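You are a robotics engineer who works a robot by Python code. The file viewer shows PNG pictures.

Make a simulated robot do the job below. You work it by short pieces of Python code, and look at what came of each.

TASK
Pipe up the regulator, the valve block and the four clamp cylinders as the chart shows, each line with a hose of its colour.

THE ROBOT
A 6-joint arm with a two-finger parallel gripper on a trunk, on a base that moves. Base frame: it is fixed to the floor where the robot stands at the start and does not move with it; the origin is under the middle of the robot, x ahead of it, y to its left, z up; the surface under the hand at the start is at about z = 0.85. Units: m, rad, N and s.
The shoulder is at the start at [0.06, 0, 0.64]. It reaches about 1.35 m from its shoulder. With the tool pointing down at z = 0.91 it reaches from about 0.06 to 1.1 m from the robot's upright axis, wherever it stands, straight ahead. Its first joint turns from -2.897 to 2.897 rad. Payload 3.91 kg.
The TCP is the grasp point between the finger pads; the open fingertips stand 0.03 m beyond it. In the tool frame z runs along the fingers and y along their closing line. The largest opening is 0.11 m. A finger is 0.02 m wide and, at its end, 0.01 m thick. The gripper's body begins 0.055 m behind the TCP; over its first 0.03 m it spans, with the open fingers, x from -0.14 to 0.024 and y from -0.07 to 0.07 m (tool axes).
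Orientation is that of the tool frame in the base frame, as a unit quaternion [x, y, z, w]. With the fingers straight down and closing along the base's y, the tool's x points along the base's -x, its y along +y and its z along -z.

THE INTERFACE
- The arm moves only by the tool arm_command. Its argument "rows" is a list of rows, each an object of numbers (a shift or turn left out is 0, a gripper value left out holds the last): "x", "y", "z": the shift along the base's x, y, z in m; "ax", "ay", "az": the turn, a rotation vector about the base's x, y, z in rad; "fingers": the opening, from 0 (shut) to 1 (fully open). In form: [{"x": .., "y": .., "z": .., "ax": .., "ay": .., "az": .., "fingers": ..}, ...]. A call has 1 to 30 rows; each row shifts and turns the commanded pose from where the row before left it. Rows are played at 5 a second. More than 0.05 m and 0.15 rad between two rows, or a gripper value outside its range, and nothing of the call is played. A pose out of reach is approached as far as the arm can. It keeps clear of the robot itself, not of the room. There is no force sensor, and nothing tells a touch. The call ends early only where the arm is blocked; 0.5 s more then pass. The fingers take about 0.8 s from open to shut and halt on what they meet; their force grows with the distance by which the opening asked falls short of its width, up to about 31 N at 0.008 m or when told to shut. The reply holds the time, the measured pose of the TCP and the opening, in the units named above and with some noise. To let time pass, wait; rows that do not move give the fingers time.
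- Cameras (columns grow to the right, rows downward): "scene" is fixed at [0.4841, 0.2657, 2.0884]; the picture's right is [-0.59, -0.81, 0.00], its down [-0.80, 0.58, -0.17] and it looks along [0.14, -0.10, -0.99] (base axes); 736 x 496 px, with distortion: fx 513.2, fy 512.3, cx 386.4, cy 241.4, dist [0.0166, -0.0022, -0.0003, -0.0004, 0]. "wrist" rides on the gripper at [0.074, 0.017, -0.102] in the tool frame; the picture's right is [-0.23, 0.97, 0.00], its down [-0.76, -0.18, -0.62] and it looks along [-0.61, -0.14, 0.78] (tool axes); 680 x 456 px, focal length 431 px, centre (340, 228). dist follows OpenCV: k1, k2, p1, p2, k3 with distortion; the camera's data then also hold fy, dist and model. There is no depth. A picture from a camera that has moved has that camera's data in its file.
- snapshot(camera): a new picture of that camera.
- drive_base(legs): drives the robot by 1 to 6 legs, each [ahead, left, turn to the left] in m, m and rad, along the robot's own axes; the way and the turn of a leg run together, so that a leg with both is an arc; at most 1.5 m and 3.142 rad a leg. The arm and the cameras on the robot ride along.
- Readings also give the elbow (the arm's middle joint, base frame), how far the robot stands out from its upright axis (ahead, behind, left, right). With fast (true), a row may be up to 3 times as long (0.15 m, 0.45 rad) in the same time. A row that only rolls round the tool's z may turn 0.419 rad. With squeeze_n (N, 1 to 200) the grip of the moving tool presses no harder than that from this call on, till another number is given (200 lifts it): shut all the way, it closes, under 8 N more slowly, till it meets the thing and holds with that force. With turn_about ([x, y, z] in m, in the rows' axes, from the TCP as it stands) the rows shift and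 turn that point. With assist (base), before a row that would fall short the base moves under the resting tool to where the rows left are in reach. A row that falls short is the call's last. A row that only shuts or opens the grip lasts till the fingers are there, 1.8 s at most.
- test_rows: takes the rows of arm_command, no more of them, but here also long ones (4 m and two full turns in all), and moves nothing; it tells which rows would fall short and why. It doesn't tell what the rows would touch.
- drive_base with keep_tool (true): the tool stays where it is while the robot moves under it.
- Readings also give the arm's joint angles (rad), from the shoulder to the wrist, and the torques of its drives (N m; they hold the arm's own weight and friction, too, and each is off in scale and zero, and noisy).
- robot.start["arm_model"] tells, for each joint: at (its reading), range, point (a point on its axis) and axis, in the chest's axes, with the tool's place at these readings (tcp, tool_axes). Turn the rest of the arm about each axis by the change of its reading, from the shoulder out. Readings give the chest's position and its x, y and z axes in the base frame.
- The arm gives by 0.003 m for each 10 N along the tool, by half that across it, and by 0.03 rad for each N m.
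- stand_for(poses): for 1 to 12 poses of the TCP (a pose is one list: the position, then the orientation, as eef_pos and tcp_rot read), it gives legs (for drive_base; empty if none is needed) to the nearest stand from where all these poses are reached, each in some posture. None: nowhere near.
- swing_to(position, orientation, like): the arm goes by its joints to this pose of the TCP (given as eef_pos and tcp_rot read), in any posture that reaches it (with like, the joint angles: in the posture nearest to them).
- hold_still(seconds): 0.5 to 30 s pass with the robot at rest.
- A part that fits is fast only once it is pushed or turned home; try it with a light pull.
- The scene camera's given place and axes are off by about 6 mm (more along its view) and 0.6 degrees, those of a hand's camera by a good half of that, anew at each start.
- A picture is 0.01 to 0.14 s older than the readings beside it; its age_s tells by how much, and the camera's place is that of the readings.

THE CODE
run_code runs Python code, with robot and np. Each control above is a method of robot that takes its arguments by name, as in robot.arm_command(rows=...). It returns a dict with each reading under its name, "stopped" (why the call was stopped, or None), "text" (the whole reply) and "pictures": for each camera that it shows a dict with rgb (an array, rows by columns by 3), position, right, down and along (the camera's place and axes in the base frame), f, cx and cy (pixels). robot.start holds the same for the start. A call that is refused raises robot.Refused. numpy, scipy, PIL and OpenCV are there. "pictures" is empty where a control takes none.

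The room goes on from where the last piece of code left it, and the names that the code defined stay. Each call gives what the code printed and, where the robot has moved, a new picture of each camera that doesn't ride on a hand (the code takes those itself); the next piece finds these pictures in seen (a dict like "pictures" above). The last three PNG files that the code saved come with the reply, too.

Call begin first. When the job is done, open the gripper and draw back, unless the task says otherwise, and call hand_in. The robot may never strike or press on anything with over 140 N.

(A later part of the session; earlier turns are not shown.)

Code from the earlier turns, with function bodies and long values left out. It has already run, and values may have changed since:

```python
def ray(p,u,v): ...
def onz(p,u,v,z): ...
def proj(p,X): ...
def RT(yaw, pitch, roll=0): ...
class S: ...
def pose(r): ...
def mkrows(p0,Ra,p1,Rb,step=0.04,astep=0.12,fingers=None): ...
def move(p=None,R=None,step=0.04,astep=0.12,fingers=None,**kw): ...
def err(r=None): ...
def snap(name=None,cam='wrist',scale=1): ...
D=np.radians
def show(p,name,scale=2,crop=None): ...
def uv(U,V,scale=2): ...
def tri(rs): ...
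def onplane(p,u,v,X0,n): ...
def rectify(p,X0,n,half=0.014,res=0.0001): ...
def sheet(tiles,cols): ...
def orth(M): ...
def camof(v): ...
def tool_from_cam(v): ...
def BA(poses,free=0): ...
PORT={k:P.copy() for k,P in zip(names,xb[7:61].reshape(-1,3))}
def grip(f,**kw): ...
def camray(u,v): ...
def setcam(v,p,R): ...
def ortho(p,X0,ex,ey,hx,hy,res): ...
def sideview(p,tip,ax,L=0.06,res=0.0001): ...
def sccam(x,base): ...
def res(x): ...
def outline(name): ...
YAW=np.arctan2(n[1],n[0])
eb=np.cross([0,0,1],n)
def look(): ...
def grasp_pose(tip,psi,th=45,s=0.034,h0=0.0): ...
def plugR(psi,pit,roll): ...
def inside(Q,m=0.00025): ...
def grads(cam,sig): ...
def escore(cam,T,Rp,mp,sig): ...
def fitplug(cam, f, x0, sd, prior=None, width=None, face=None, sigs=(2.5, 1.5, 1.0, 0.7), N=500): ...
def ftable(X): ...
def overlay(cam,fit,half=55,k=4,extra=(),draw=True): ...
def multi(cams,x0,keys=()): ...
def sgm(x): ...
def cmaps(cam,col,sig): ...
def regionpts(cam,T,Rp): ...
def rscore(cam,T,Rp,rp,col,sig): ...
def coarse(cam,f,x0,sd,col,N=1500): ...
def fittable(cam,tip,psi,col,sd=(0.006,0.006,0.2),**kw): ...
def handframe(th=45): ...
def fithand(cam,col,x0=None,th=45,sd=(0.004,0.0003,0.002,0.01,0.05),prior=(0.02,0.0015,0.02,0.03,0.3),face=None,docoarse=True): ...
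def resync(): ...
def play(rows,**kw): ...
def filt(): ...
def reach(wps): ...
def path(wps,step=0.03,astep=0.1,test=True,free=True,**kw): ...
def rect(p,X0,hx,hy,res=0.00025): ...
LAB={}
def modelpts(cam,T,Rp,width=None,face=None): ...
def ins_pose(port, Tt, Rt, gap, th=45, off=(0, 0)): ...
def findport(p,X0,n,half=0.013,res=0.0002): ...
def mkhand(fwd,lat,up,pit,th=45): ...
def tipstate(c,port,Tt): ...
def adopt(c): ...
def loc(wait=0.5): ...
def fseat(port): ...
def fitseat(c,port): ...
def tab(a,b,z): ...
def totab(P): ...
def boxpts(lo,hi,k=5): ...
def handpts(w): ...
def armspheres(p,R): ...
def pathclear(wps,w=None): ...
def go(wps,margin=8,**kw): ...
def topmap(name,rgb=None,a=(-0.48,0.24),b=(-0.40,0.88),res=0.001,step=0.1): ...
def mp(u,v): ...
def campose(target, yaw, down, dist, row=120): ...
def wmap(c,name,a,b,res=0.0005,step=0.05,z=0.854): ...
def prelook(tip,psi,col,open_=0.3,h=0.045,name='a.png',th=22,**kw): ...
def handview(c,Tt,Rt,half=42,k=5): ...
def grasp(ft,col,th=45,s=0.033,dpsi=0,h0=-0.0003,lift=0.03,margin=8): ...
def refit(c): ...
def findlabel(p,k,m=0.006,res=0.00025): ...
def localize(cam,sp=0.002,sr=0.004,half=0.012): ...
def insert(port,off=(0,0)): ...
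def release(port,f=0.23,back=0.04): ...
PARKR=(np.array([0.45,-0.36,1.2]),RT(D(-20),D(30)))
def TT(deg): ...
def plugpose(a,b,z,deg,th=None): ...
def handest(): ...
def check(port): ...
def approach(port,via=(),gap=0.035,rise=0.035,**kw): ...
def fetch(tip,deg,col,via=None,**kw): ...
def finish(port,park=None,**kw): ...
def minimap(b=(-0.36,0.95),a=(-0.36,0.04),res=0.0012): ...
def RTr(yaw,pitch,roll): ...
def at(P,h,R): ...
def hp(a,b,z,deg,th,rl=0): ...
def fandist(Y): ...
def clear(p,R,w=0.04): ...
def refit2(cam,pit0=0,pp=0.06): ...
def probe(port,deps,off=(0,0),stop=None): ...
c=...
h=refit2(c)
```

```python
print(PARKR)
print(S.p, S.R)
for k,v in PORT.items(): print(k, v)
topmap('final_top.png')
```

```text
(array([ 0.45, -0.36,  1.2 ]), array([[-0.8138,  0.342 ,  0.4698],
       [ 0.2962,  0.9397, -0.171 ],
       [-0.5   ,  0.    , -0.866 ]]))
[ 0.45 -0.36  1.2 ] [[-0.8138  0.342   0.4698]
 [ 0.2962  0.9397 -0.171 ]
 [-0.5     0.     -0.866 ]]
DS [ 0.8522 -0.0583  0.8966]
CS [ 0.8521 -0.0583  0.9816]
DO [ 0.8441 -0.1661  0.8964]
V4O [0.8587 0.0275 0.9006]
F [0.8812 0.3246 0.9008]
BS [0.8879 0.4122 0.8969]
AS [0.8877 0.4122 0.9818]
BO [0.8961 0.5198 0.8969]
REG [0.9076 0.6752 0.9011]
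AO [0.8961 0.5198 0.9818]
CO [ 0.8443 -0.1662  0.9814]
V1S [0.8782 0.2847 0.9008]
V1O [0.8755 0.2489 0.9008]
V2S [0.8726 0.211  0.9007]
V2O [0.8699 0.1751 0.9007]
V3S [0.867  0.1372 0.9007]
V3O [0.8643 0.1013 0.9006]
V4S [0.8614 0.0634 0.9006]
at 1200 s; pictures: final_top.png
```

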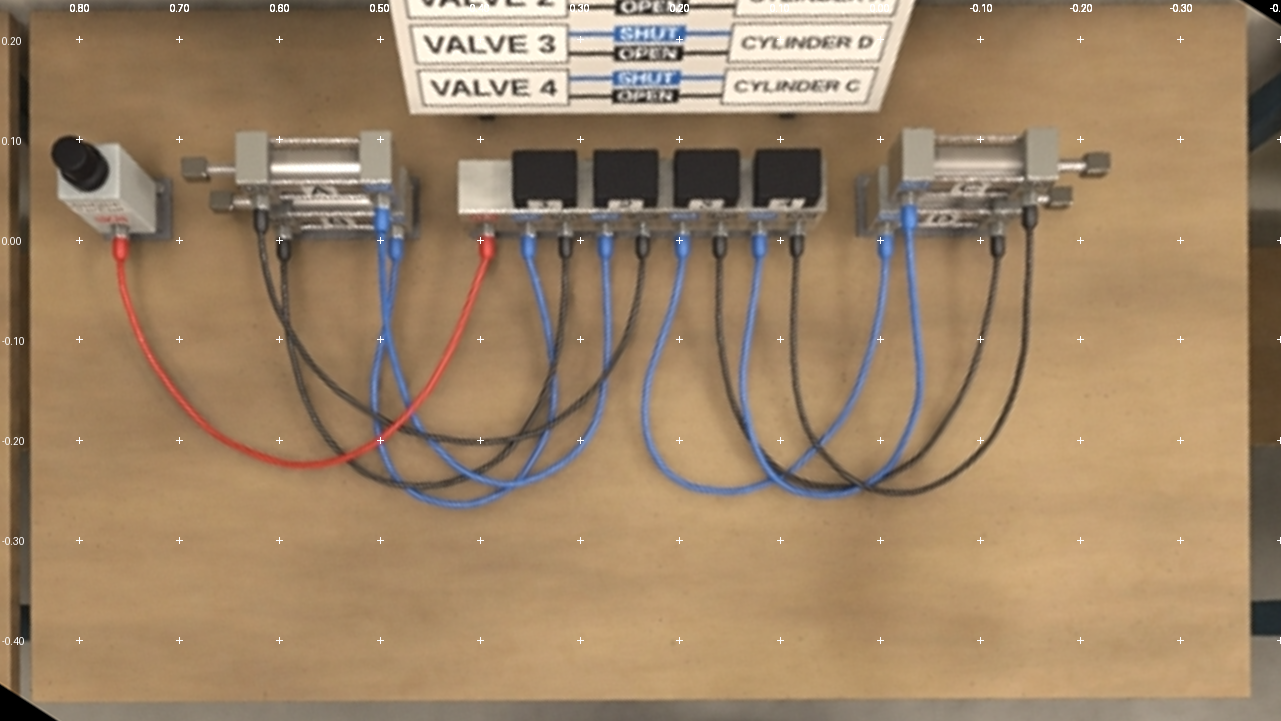

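```python
for nm,tg in (('V3O',PORT['V3O']),('V1O',PORT['V1O']),('REG',PORT['REG']),('B',(PORT['BS']+PORT['AO'])/2),('D',(PORT['DS']+PORT['CO'])/2)):
    for down,dist in ((55,0.30),(65,0.30),(60,0.34)):
        p,R=campose(tg,D(-4.4),down,dist)
        print(nm,down,dist,np.round(totab(p),3),np.round(R[:,2],2),pathclear([(p,R)]))
```

```text
V3O 55 0.3 [-0.083  0.183  1.058] [ 0.19 -0.01 -0.98] (22, 'copper', 'chart')
V3O 65 0.3 [-0.055  0.183  1.07 ] [ 0.02 -0.   -1.  ] (0, 'copper', 'chart')
V3O 60 0.34 [-0.089  0.187  1.099] [ 0.11 -0.01 -0.99] (22, 'copper', 'chart')
V1O 55 0.3 [-0.083  0.331  1.058] [ 0.19 -0.01 -0.98] (22, 'copper', 'chart')
V1O 65 0.3 [-0.055  0.331  1.07 ] [ 0.02 -0.   -1.  ] (0, 'copper', 'chart')
V1O 60 0.34 [-0.089  0.335  1.099] [ 0.11 -0.01 -0.99] (22, 'copper', 'chart')
REG 55 0.3 [-0.083  0.758  1.058] [ 0.19 -0.01 -0.98] (13, 'upper', 'table')
REG 65 0.3 [-0.055  0.758  1.071] [ 0.02 -0.   -1.  ] (1, 'upper', 'table')
REG 60 0.34 [-0.089  0.762  1.1  ] [ 0.11 -0.01 -0.99] (23, 'upper', 'table')
B 55 0.3 [-0.083  0.548  1.097] [ 0.19 -0.01 -0.98] (45, 'copper', 'chart')
B 65 0.3 [-0.055  0.548  1.109] [ 0.02 -0.   -1.  ] (11, 'copper', 'chart')
B 60 0.34 [-0.089  0.552  1.138] [ 0.11 -0.01 -0.99] (45, 'copper', 'chart')
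D 55 0.3 [-0.083 -0.032  1.096] [ 0.19 -0.01 -0.98] (22, 'copper', 'chart')
D 65 0.3 [-0.055 -0.032  1.108] [ 0.02 -0.   -1.  ] (2, 'copper', 'chart')
D 60 0.34 [-0.089 -0.027  1.138] [ 0.11 -0.01 -0.99] (21, 'copper', 'chart')
at 1200 s; pictures: none, as the robot has not moved
```

```python
def inspect_at(tg,ports,name,down=52,dist=0.33):
    p,R=campose(tg,YAW,down,dist)
    print(name,np.round(totab(p),3),pathclear([(p,R)]))
    r=go([(p,R)],margin=20)
    print('stopped',r.get('stopped'))
    c=loc()
    for q in ports:
        try: print('  ',fitseat(c,q)['txt'])
        except Exception as e: print('  ',q,'err',e)
    show(c,name,2)
    return c
CF={}
CF['D']=inspect_at((PORT['DS']+PORT['CO'])/2,['DS','DO','CS','CO'],'f_D.png')
CF['V3']=inspect_at(PORT['V3O'],['V4O','V4S','V3O','V3S','V2O'],'f_V3.png')
CF['V1']=inspect_at(PORT['V1O'],['V2O','V2S','V1O','V1S','F'],'f_V1.png')
```

```text
f_D.png [-0.11  -0.029  1.115] (53, 'copper', 'chart')
stopped None
   DS depth 16.1 yaw 0.4 pitch 2.1 score 2.22
   DO depth 12.4 yaw -0.3 pitch -2.2 score 3.16
   CS depth 12.6 yaw -1.4 pitch 0.6 score 1.17
   CO depth 12.3 yaw -0.6 pitch -1.5 score 3.03
f_V3.png [-0.11   0.186  1.077] (53, 'copper', 'chart')
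stopped None
   V4O depth 12.7 yaw -0.5 pitch -1.1 score 2.92
   V4S depth 12.6 yaw -0.5 pitch -1.3 score 2.30
   V3O depth 12.6 yaw -0.0 pitch -0.1 score 2.88
   V3S depth 12.1 yaw -0.1 pitch -2.2 score 2.57
   V2O depth 13.5 yaw 0.3 pitch 0.7 score 2.98
f_V1.png [-0.11   0.334  1.077] (53, 'copper', 'chart')
stopped None
   V2O depth 12.9 yaw -0.2 pitch -1.0 score 2.48
   V2S depth 12.1 yaw -0.8 pitch -2.4 score 2.13
   V1O depth 13.5 yaw 0.3 pitch 0.7 score 2.71
   V1S depth 11.8 yaw 0.2 pitch -2.7 score 2.59
   F depth 12.9 yaw 0.4 pitch -0.8 score 2.71
at 1209 s; pictures: scene, f_D.png, f_V3.png, f_V1.png
```

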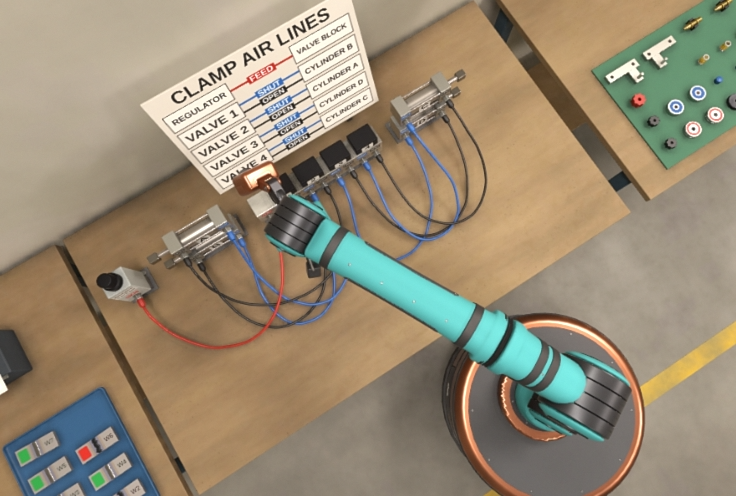

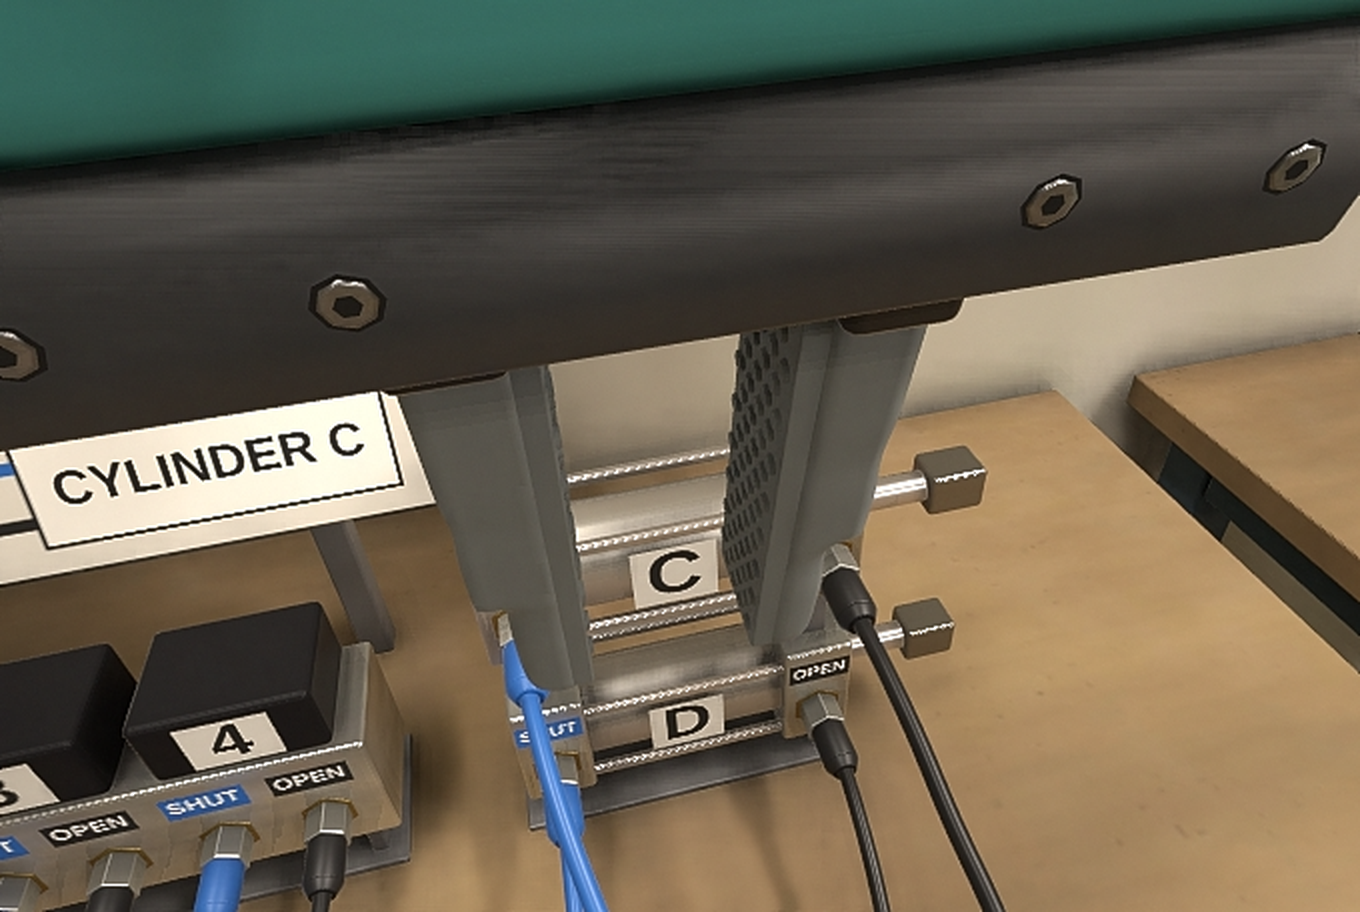

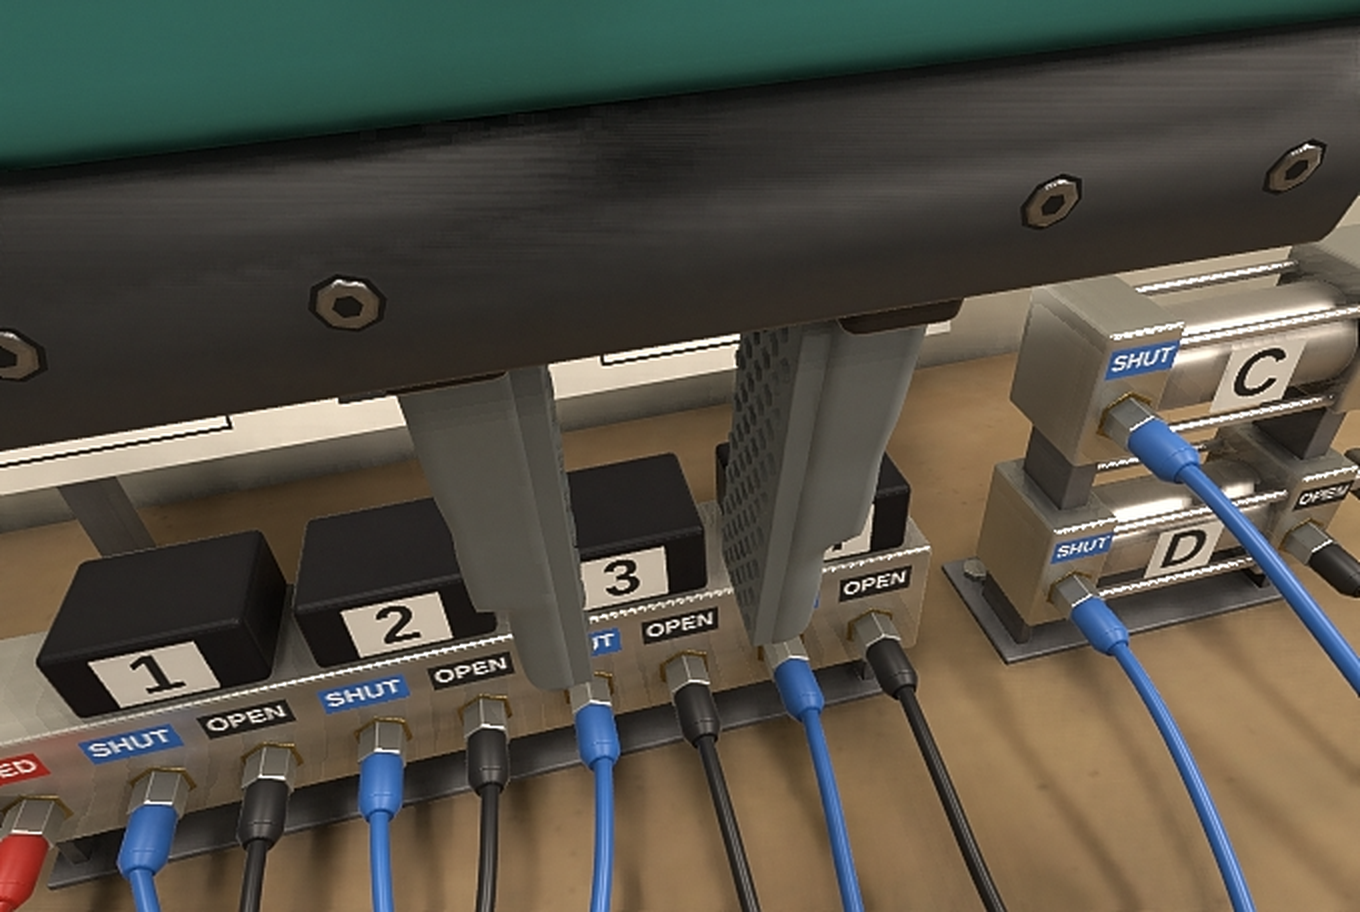

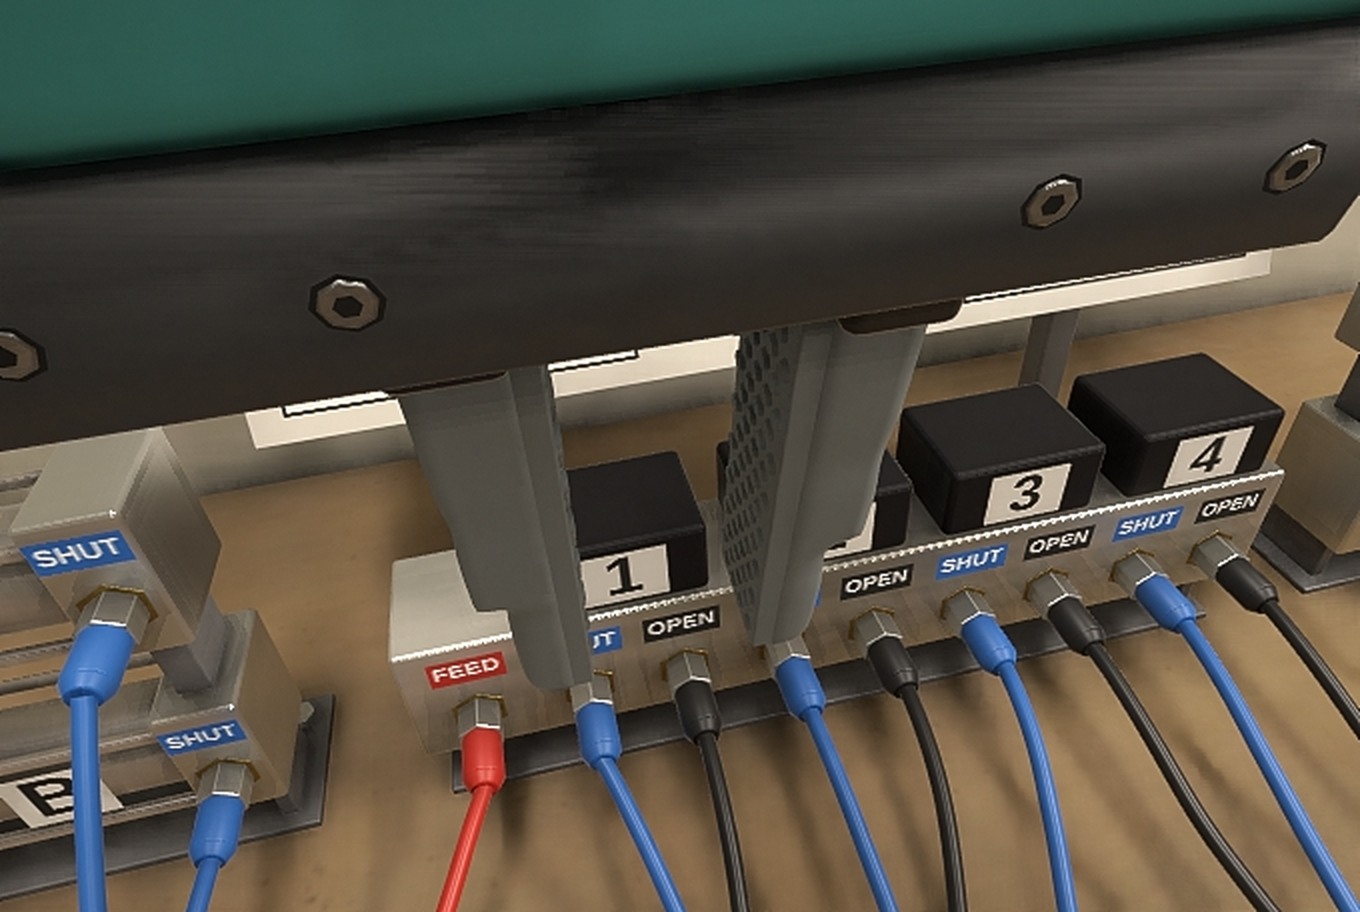

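```python
for q in ('DS','CS'): print(fitseat(CF['V3'],q)['txt'])
for q in ('AS','BS'): print(fitseat(CF['V1'],q)['txt'])
CF['B']=inspect_at(PORT['AO']*0.5+PORT['BO']*0.5+eb*0.07,['AS','BS','AO','BO','REG'],'f_B.png',down=50,dist=0.35)
CF['R']=inspect_at(PORT['REG']+np.array([0,0,0.03])-eb*0.0,['REG','AO','BO'],'f_R.png',down=50,dist=0.33)
```

```text
DS depth 12.7 yaw -0.8 pitch -1.1 score 2.09
CS depth 13.1 yaw -0.2 pitch 0.1 score 2.38
AS depth 13.0 yaw 0.2 pitch -0.5 score 2.39
BS depth 13.1 yaw 0.0 pitch -0.3 score 2.32
f_B.png [-0.129  0.677  1.127] (54, 'copper', 'chart')
stopped None
   AS depth 12.5 yaw -1.1 pitch -1.6 score 2.53
   BS depth 12.5 yaw -1.2 pitch -1.6 score 2.36
   AO depth 12.8 yaw -0.6 pitch -0.2 score 3.12
   BO depth 12.3 yaw -0.6 pitch -1.4 score 2.67
   REG depth 13.7 yaw 0.3 pitch 0.7 score 2.55
f_R.png [-0.116  0.761  1.103] (40, 'upper', 'table')
Traceback (most recent call last):
  File "code109", line 4, in <module>
    CF['R']=inspect_at(PORT['REG']+np.array([0,0,0.03])-eb*0.0,['REG','AO','BO'],'f_R.png',down=50,dist=0.33)
            ~~~~~~~~~~^^^^^^^^^^^^^^^^^^^^^^^^^^^^^^^^^^^^^^^^^^^^^^^^^^^^^^^^^^^^^^^^^^^^^^^^^^^^^^^^^^^^^^^
  File "code108", line 4, in inspect_at
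    r=go([(p,R)],margin=20)
  File "code33", line 43, in go
    return path(wps,**kw)
  File "code23", line 26, in path
    if 'every row is in reach' not in t_: raise RuntimeError(t_)
                                          ^^^^^^^^^^^^^^^^^^^^^^
RuntimeError: would fall short: row 1 (row 1: the arm is stretched; short by 0.069 m and 0.0 rad; no clear posture reaches the last pose from here; it does with the base 0.141 m ahead and 0.141 to the left; with assist the robot looks for a place from which the rows are in reach)
at 1213 s; pictures: scene, f_B.png
```

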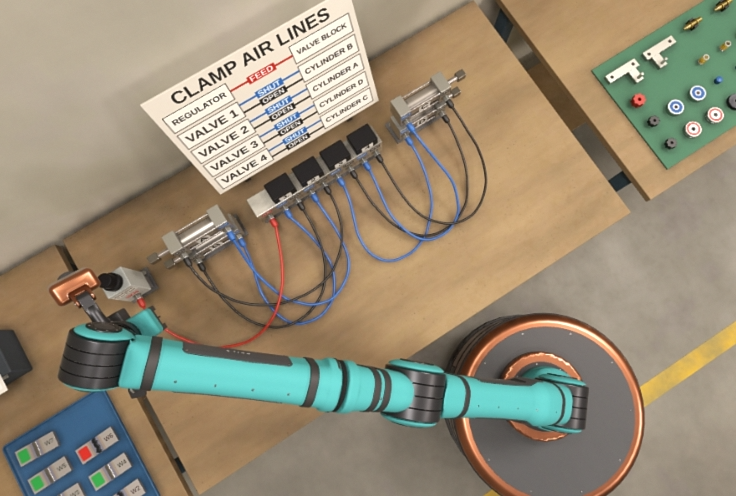

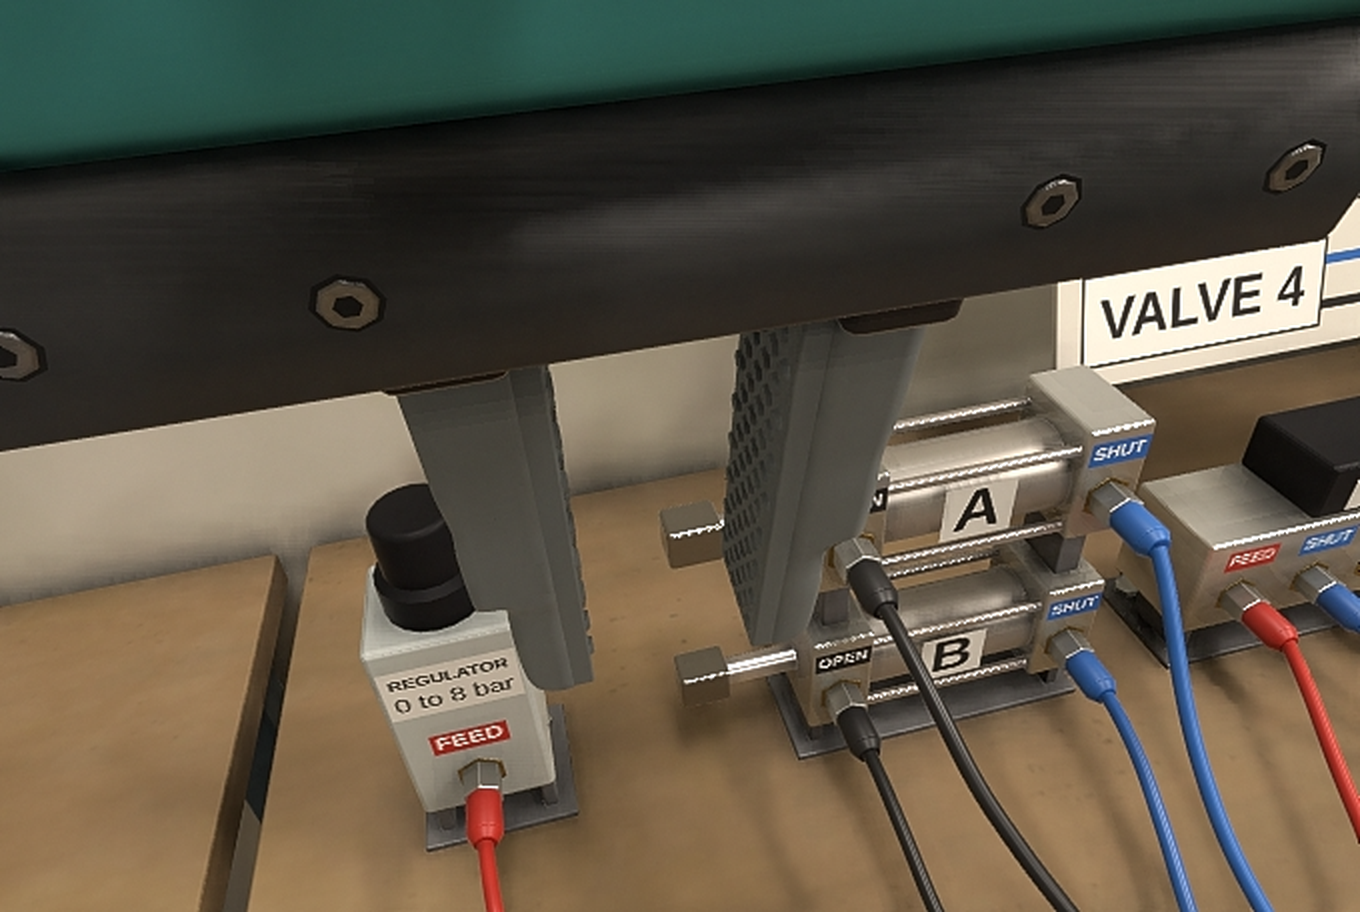

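```python
wps=[(tab(-0.25,0.45,1.2),None),PARKR]
print(pathclear(wps)); 
r=go(wps,margin=20); print(r.get('stopped'))
grip(1)
r=robot.hold_still(seconds=3); print(r['text'][:400])
topmap('final_top.png')
```

```text
(113, 'upper', 'table')
None
time: 1227.1
eef_pos: [0.4495, -0.3606, 1.2023]
tcp_rot: [0.169, 0.952, -0.039, 0.254]
grip_width: 0.11
joint angles: [0.845, -0.229, 0.0, 1.602, 0.255, 1.314, -0.501]
joint torques: [-1.6, -8.8, -0.44, -21.88, 0.44, -0.25, 0.24]
elbow: [0.0006, 0.0684, 1.2266]
robot x, y, heading: [-0.0001, -0.0021, 0.01]
stands out: [0.551, 0.305, 0.305, 0.431]
chest position: [0.0611, -0.0002, 0.6401]
chest axe
at 1227 s; pictures: scene, final_top.png
```

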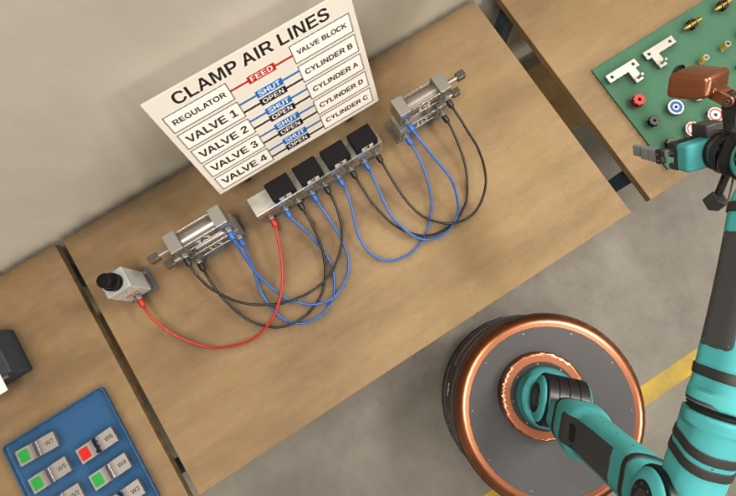

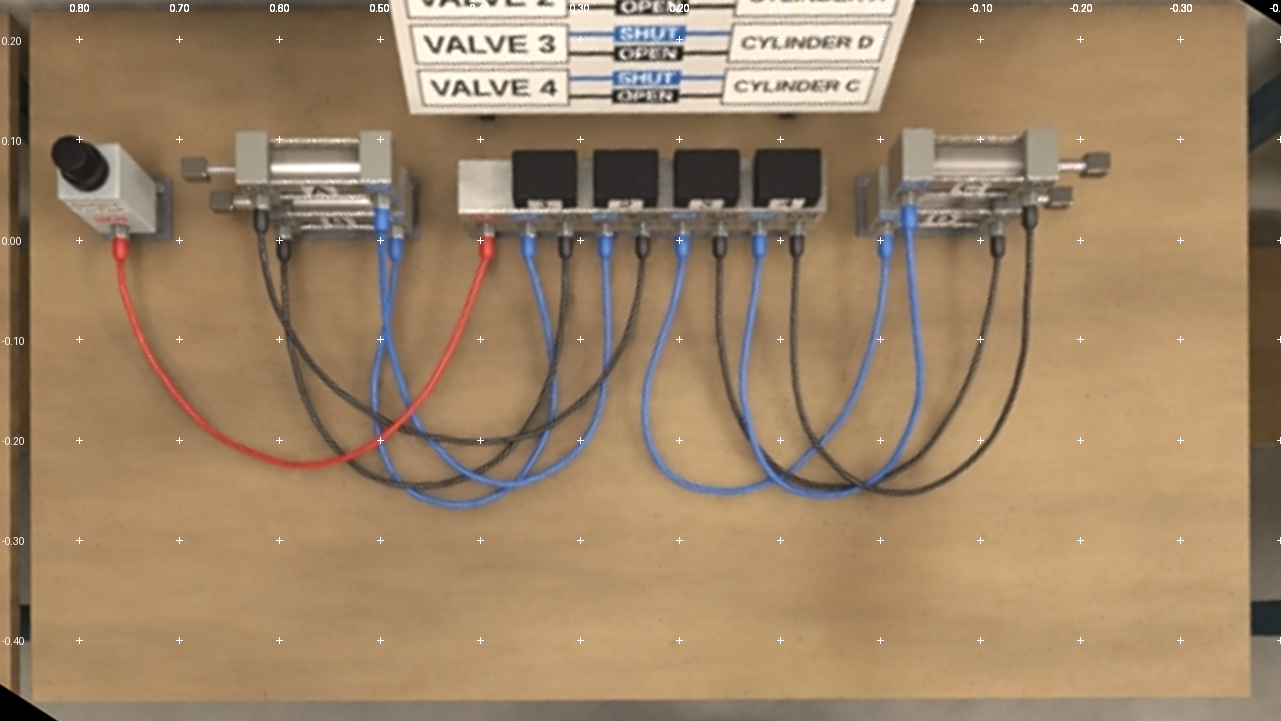

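Request:
hand_in()

```text
Handed in.
```

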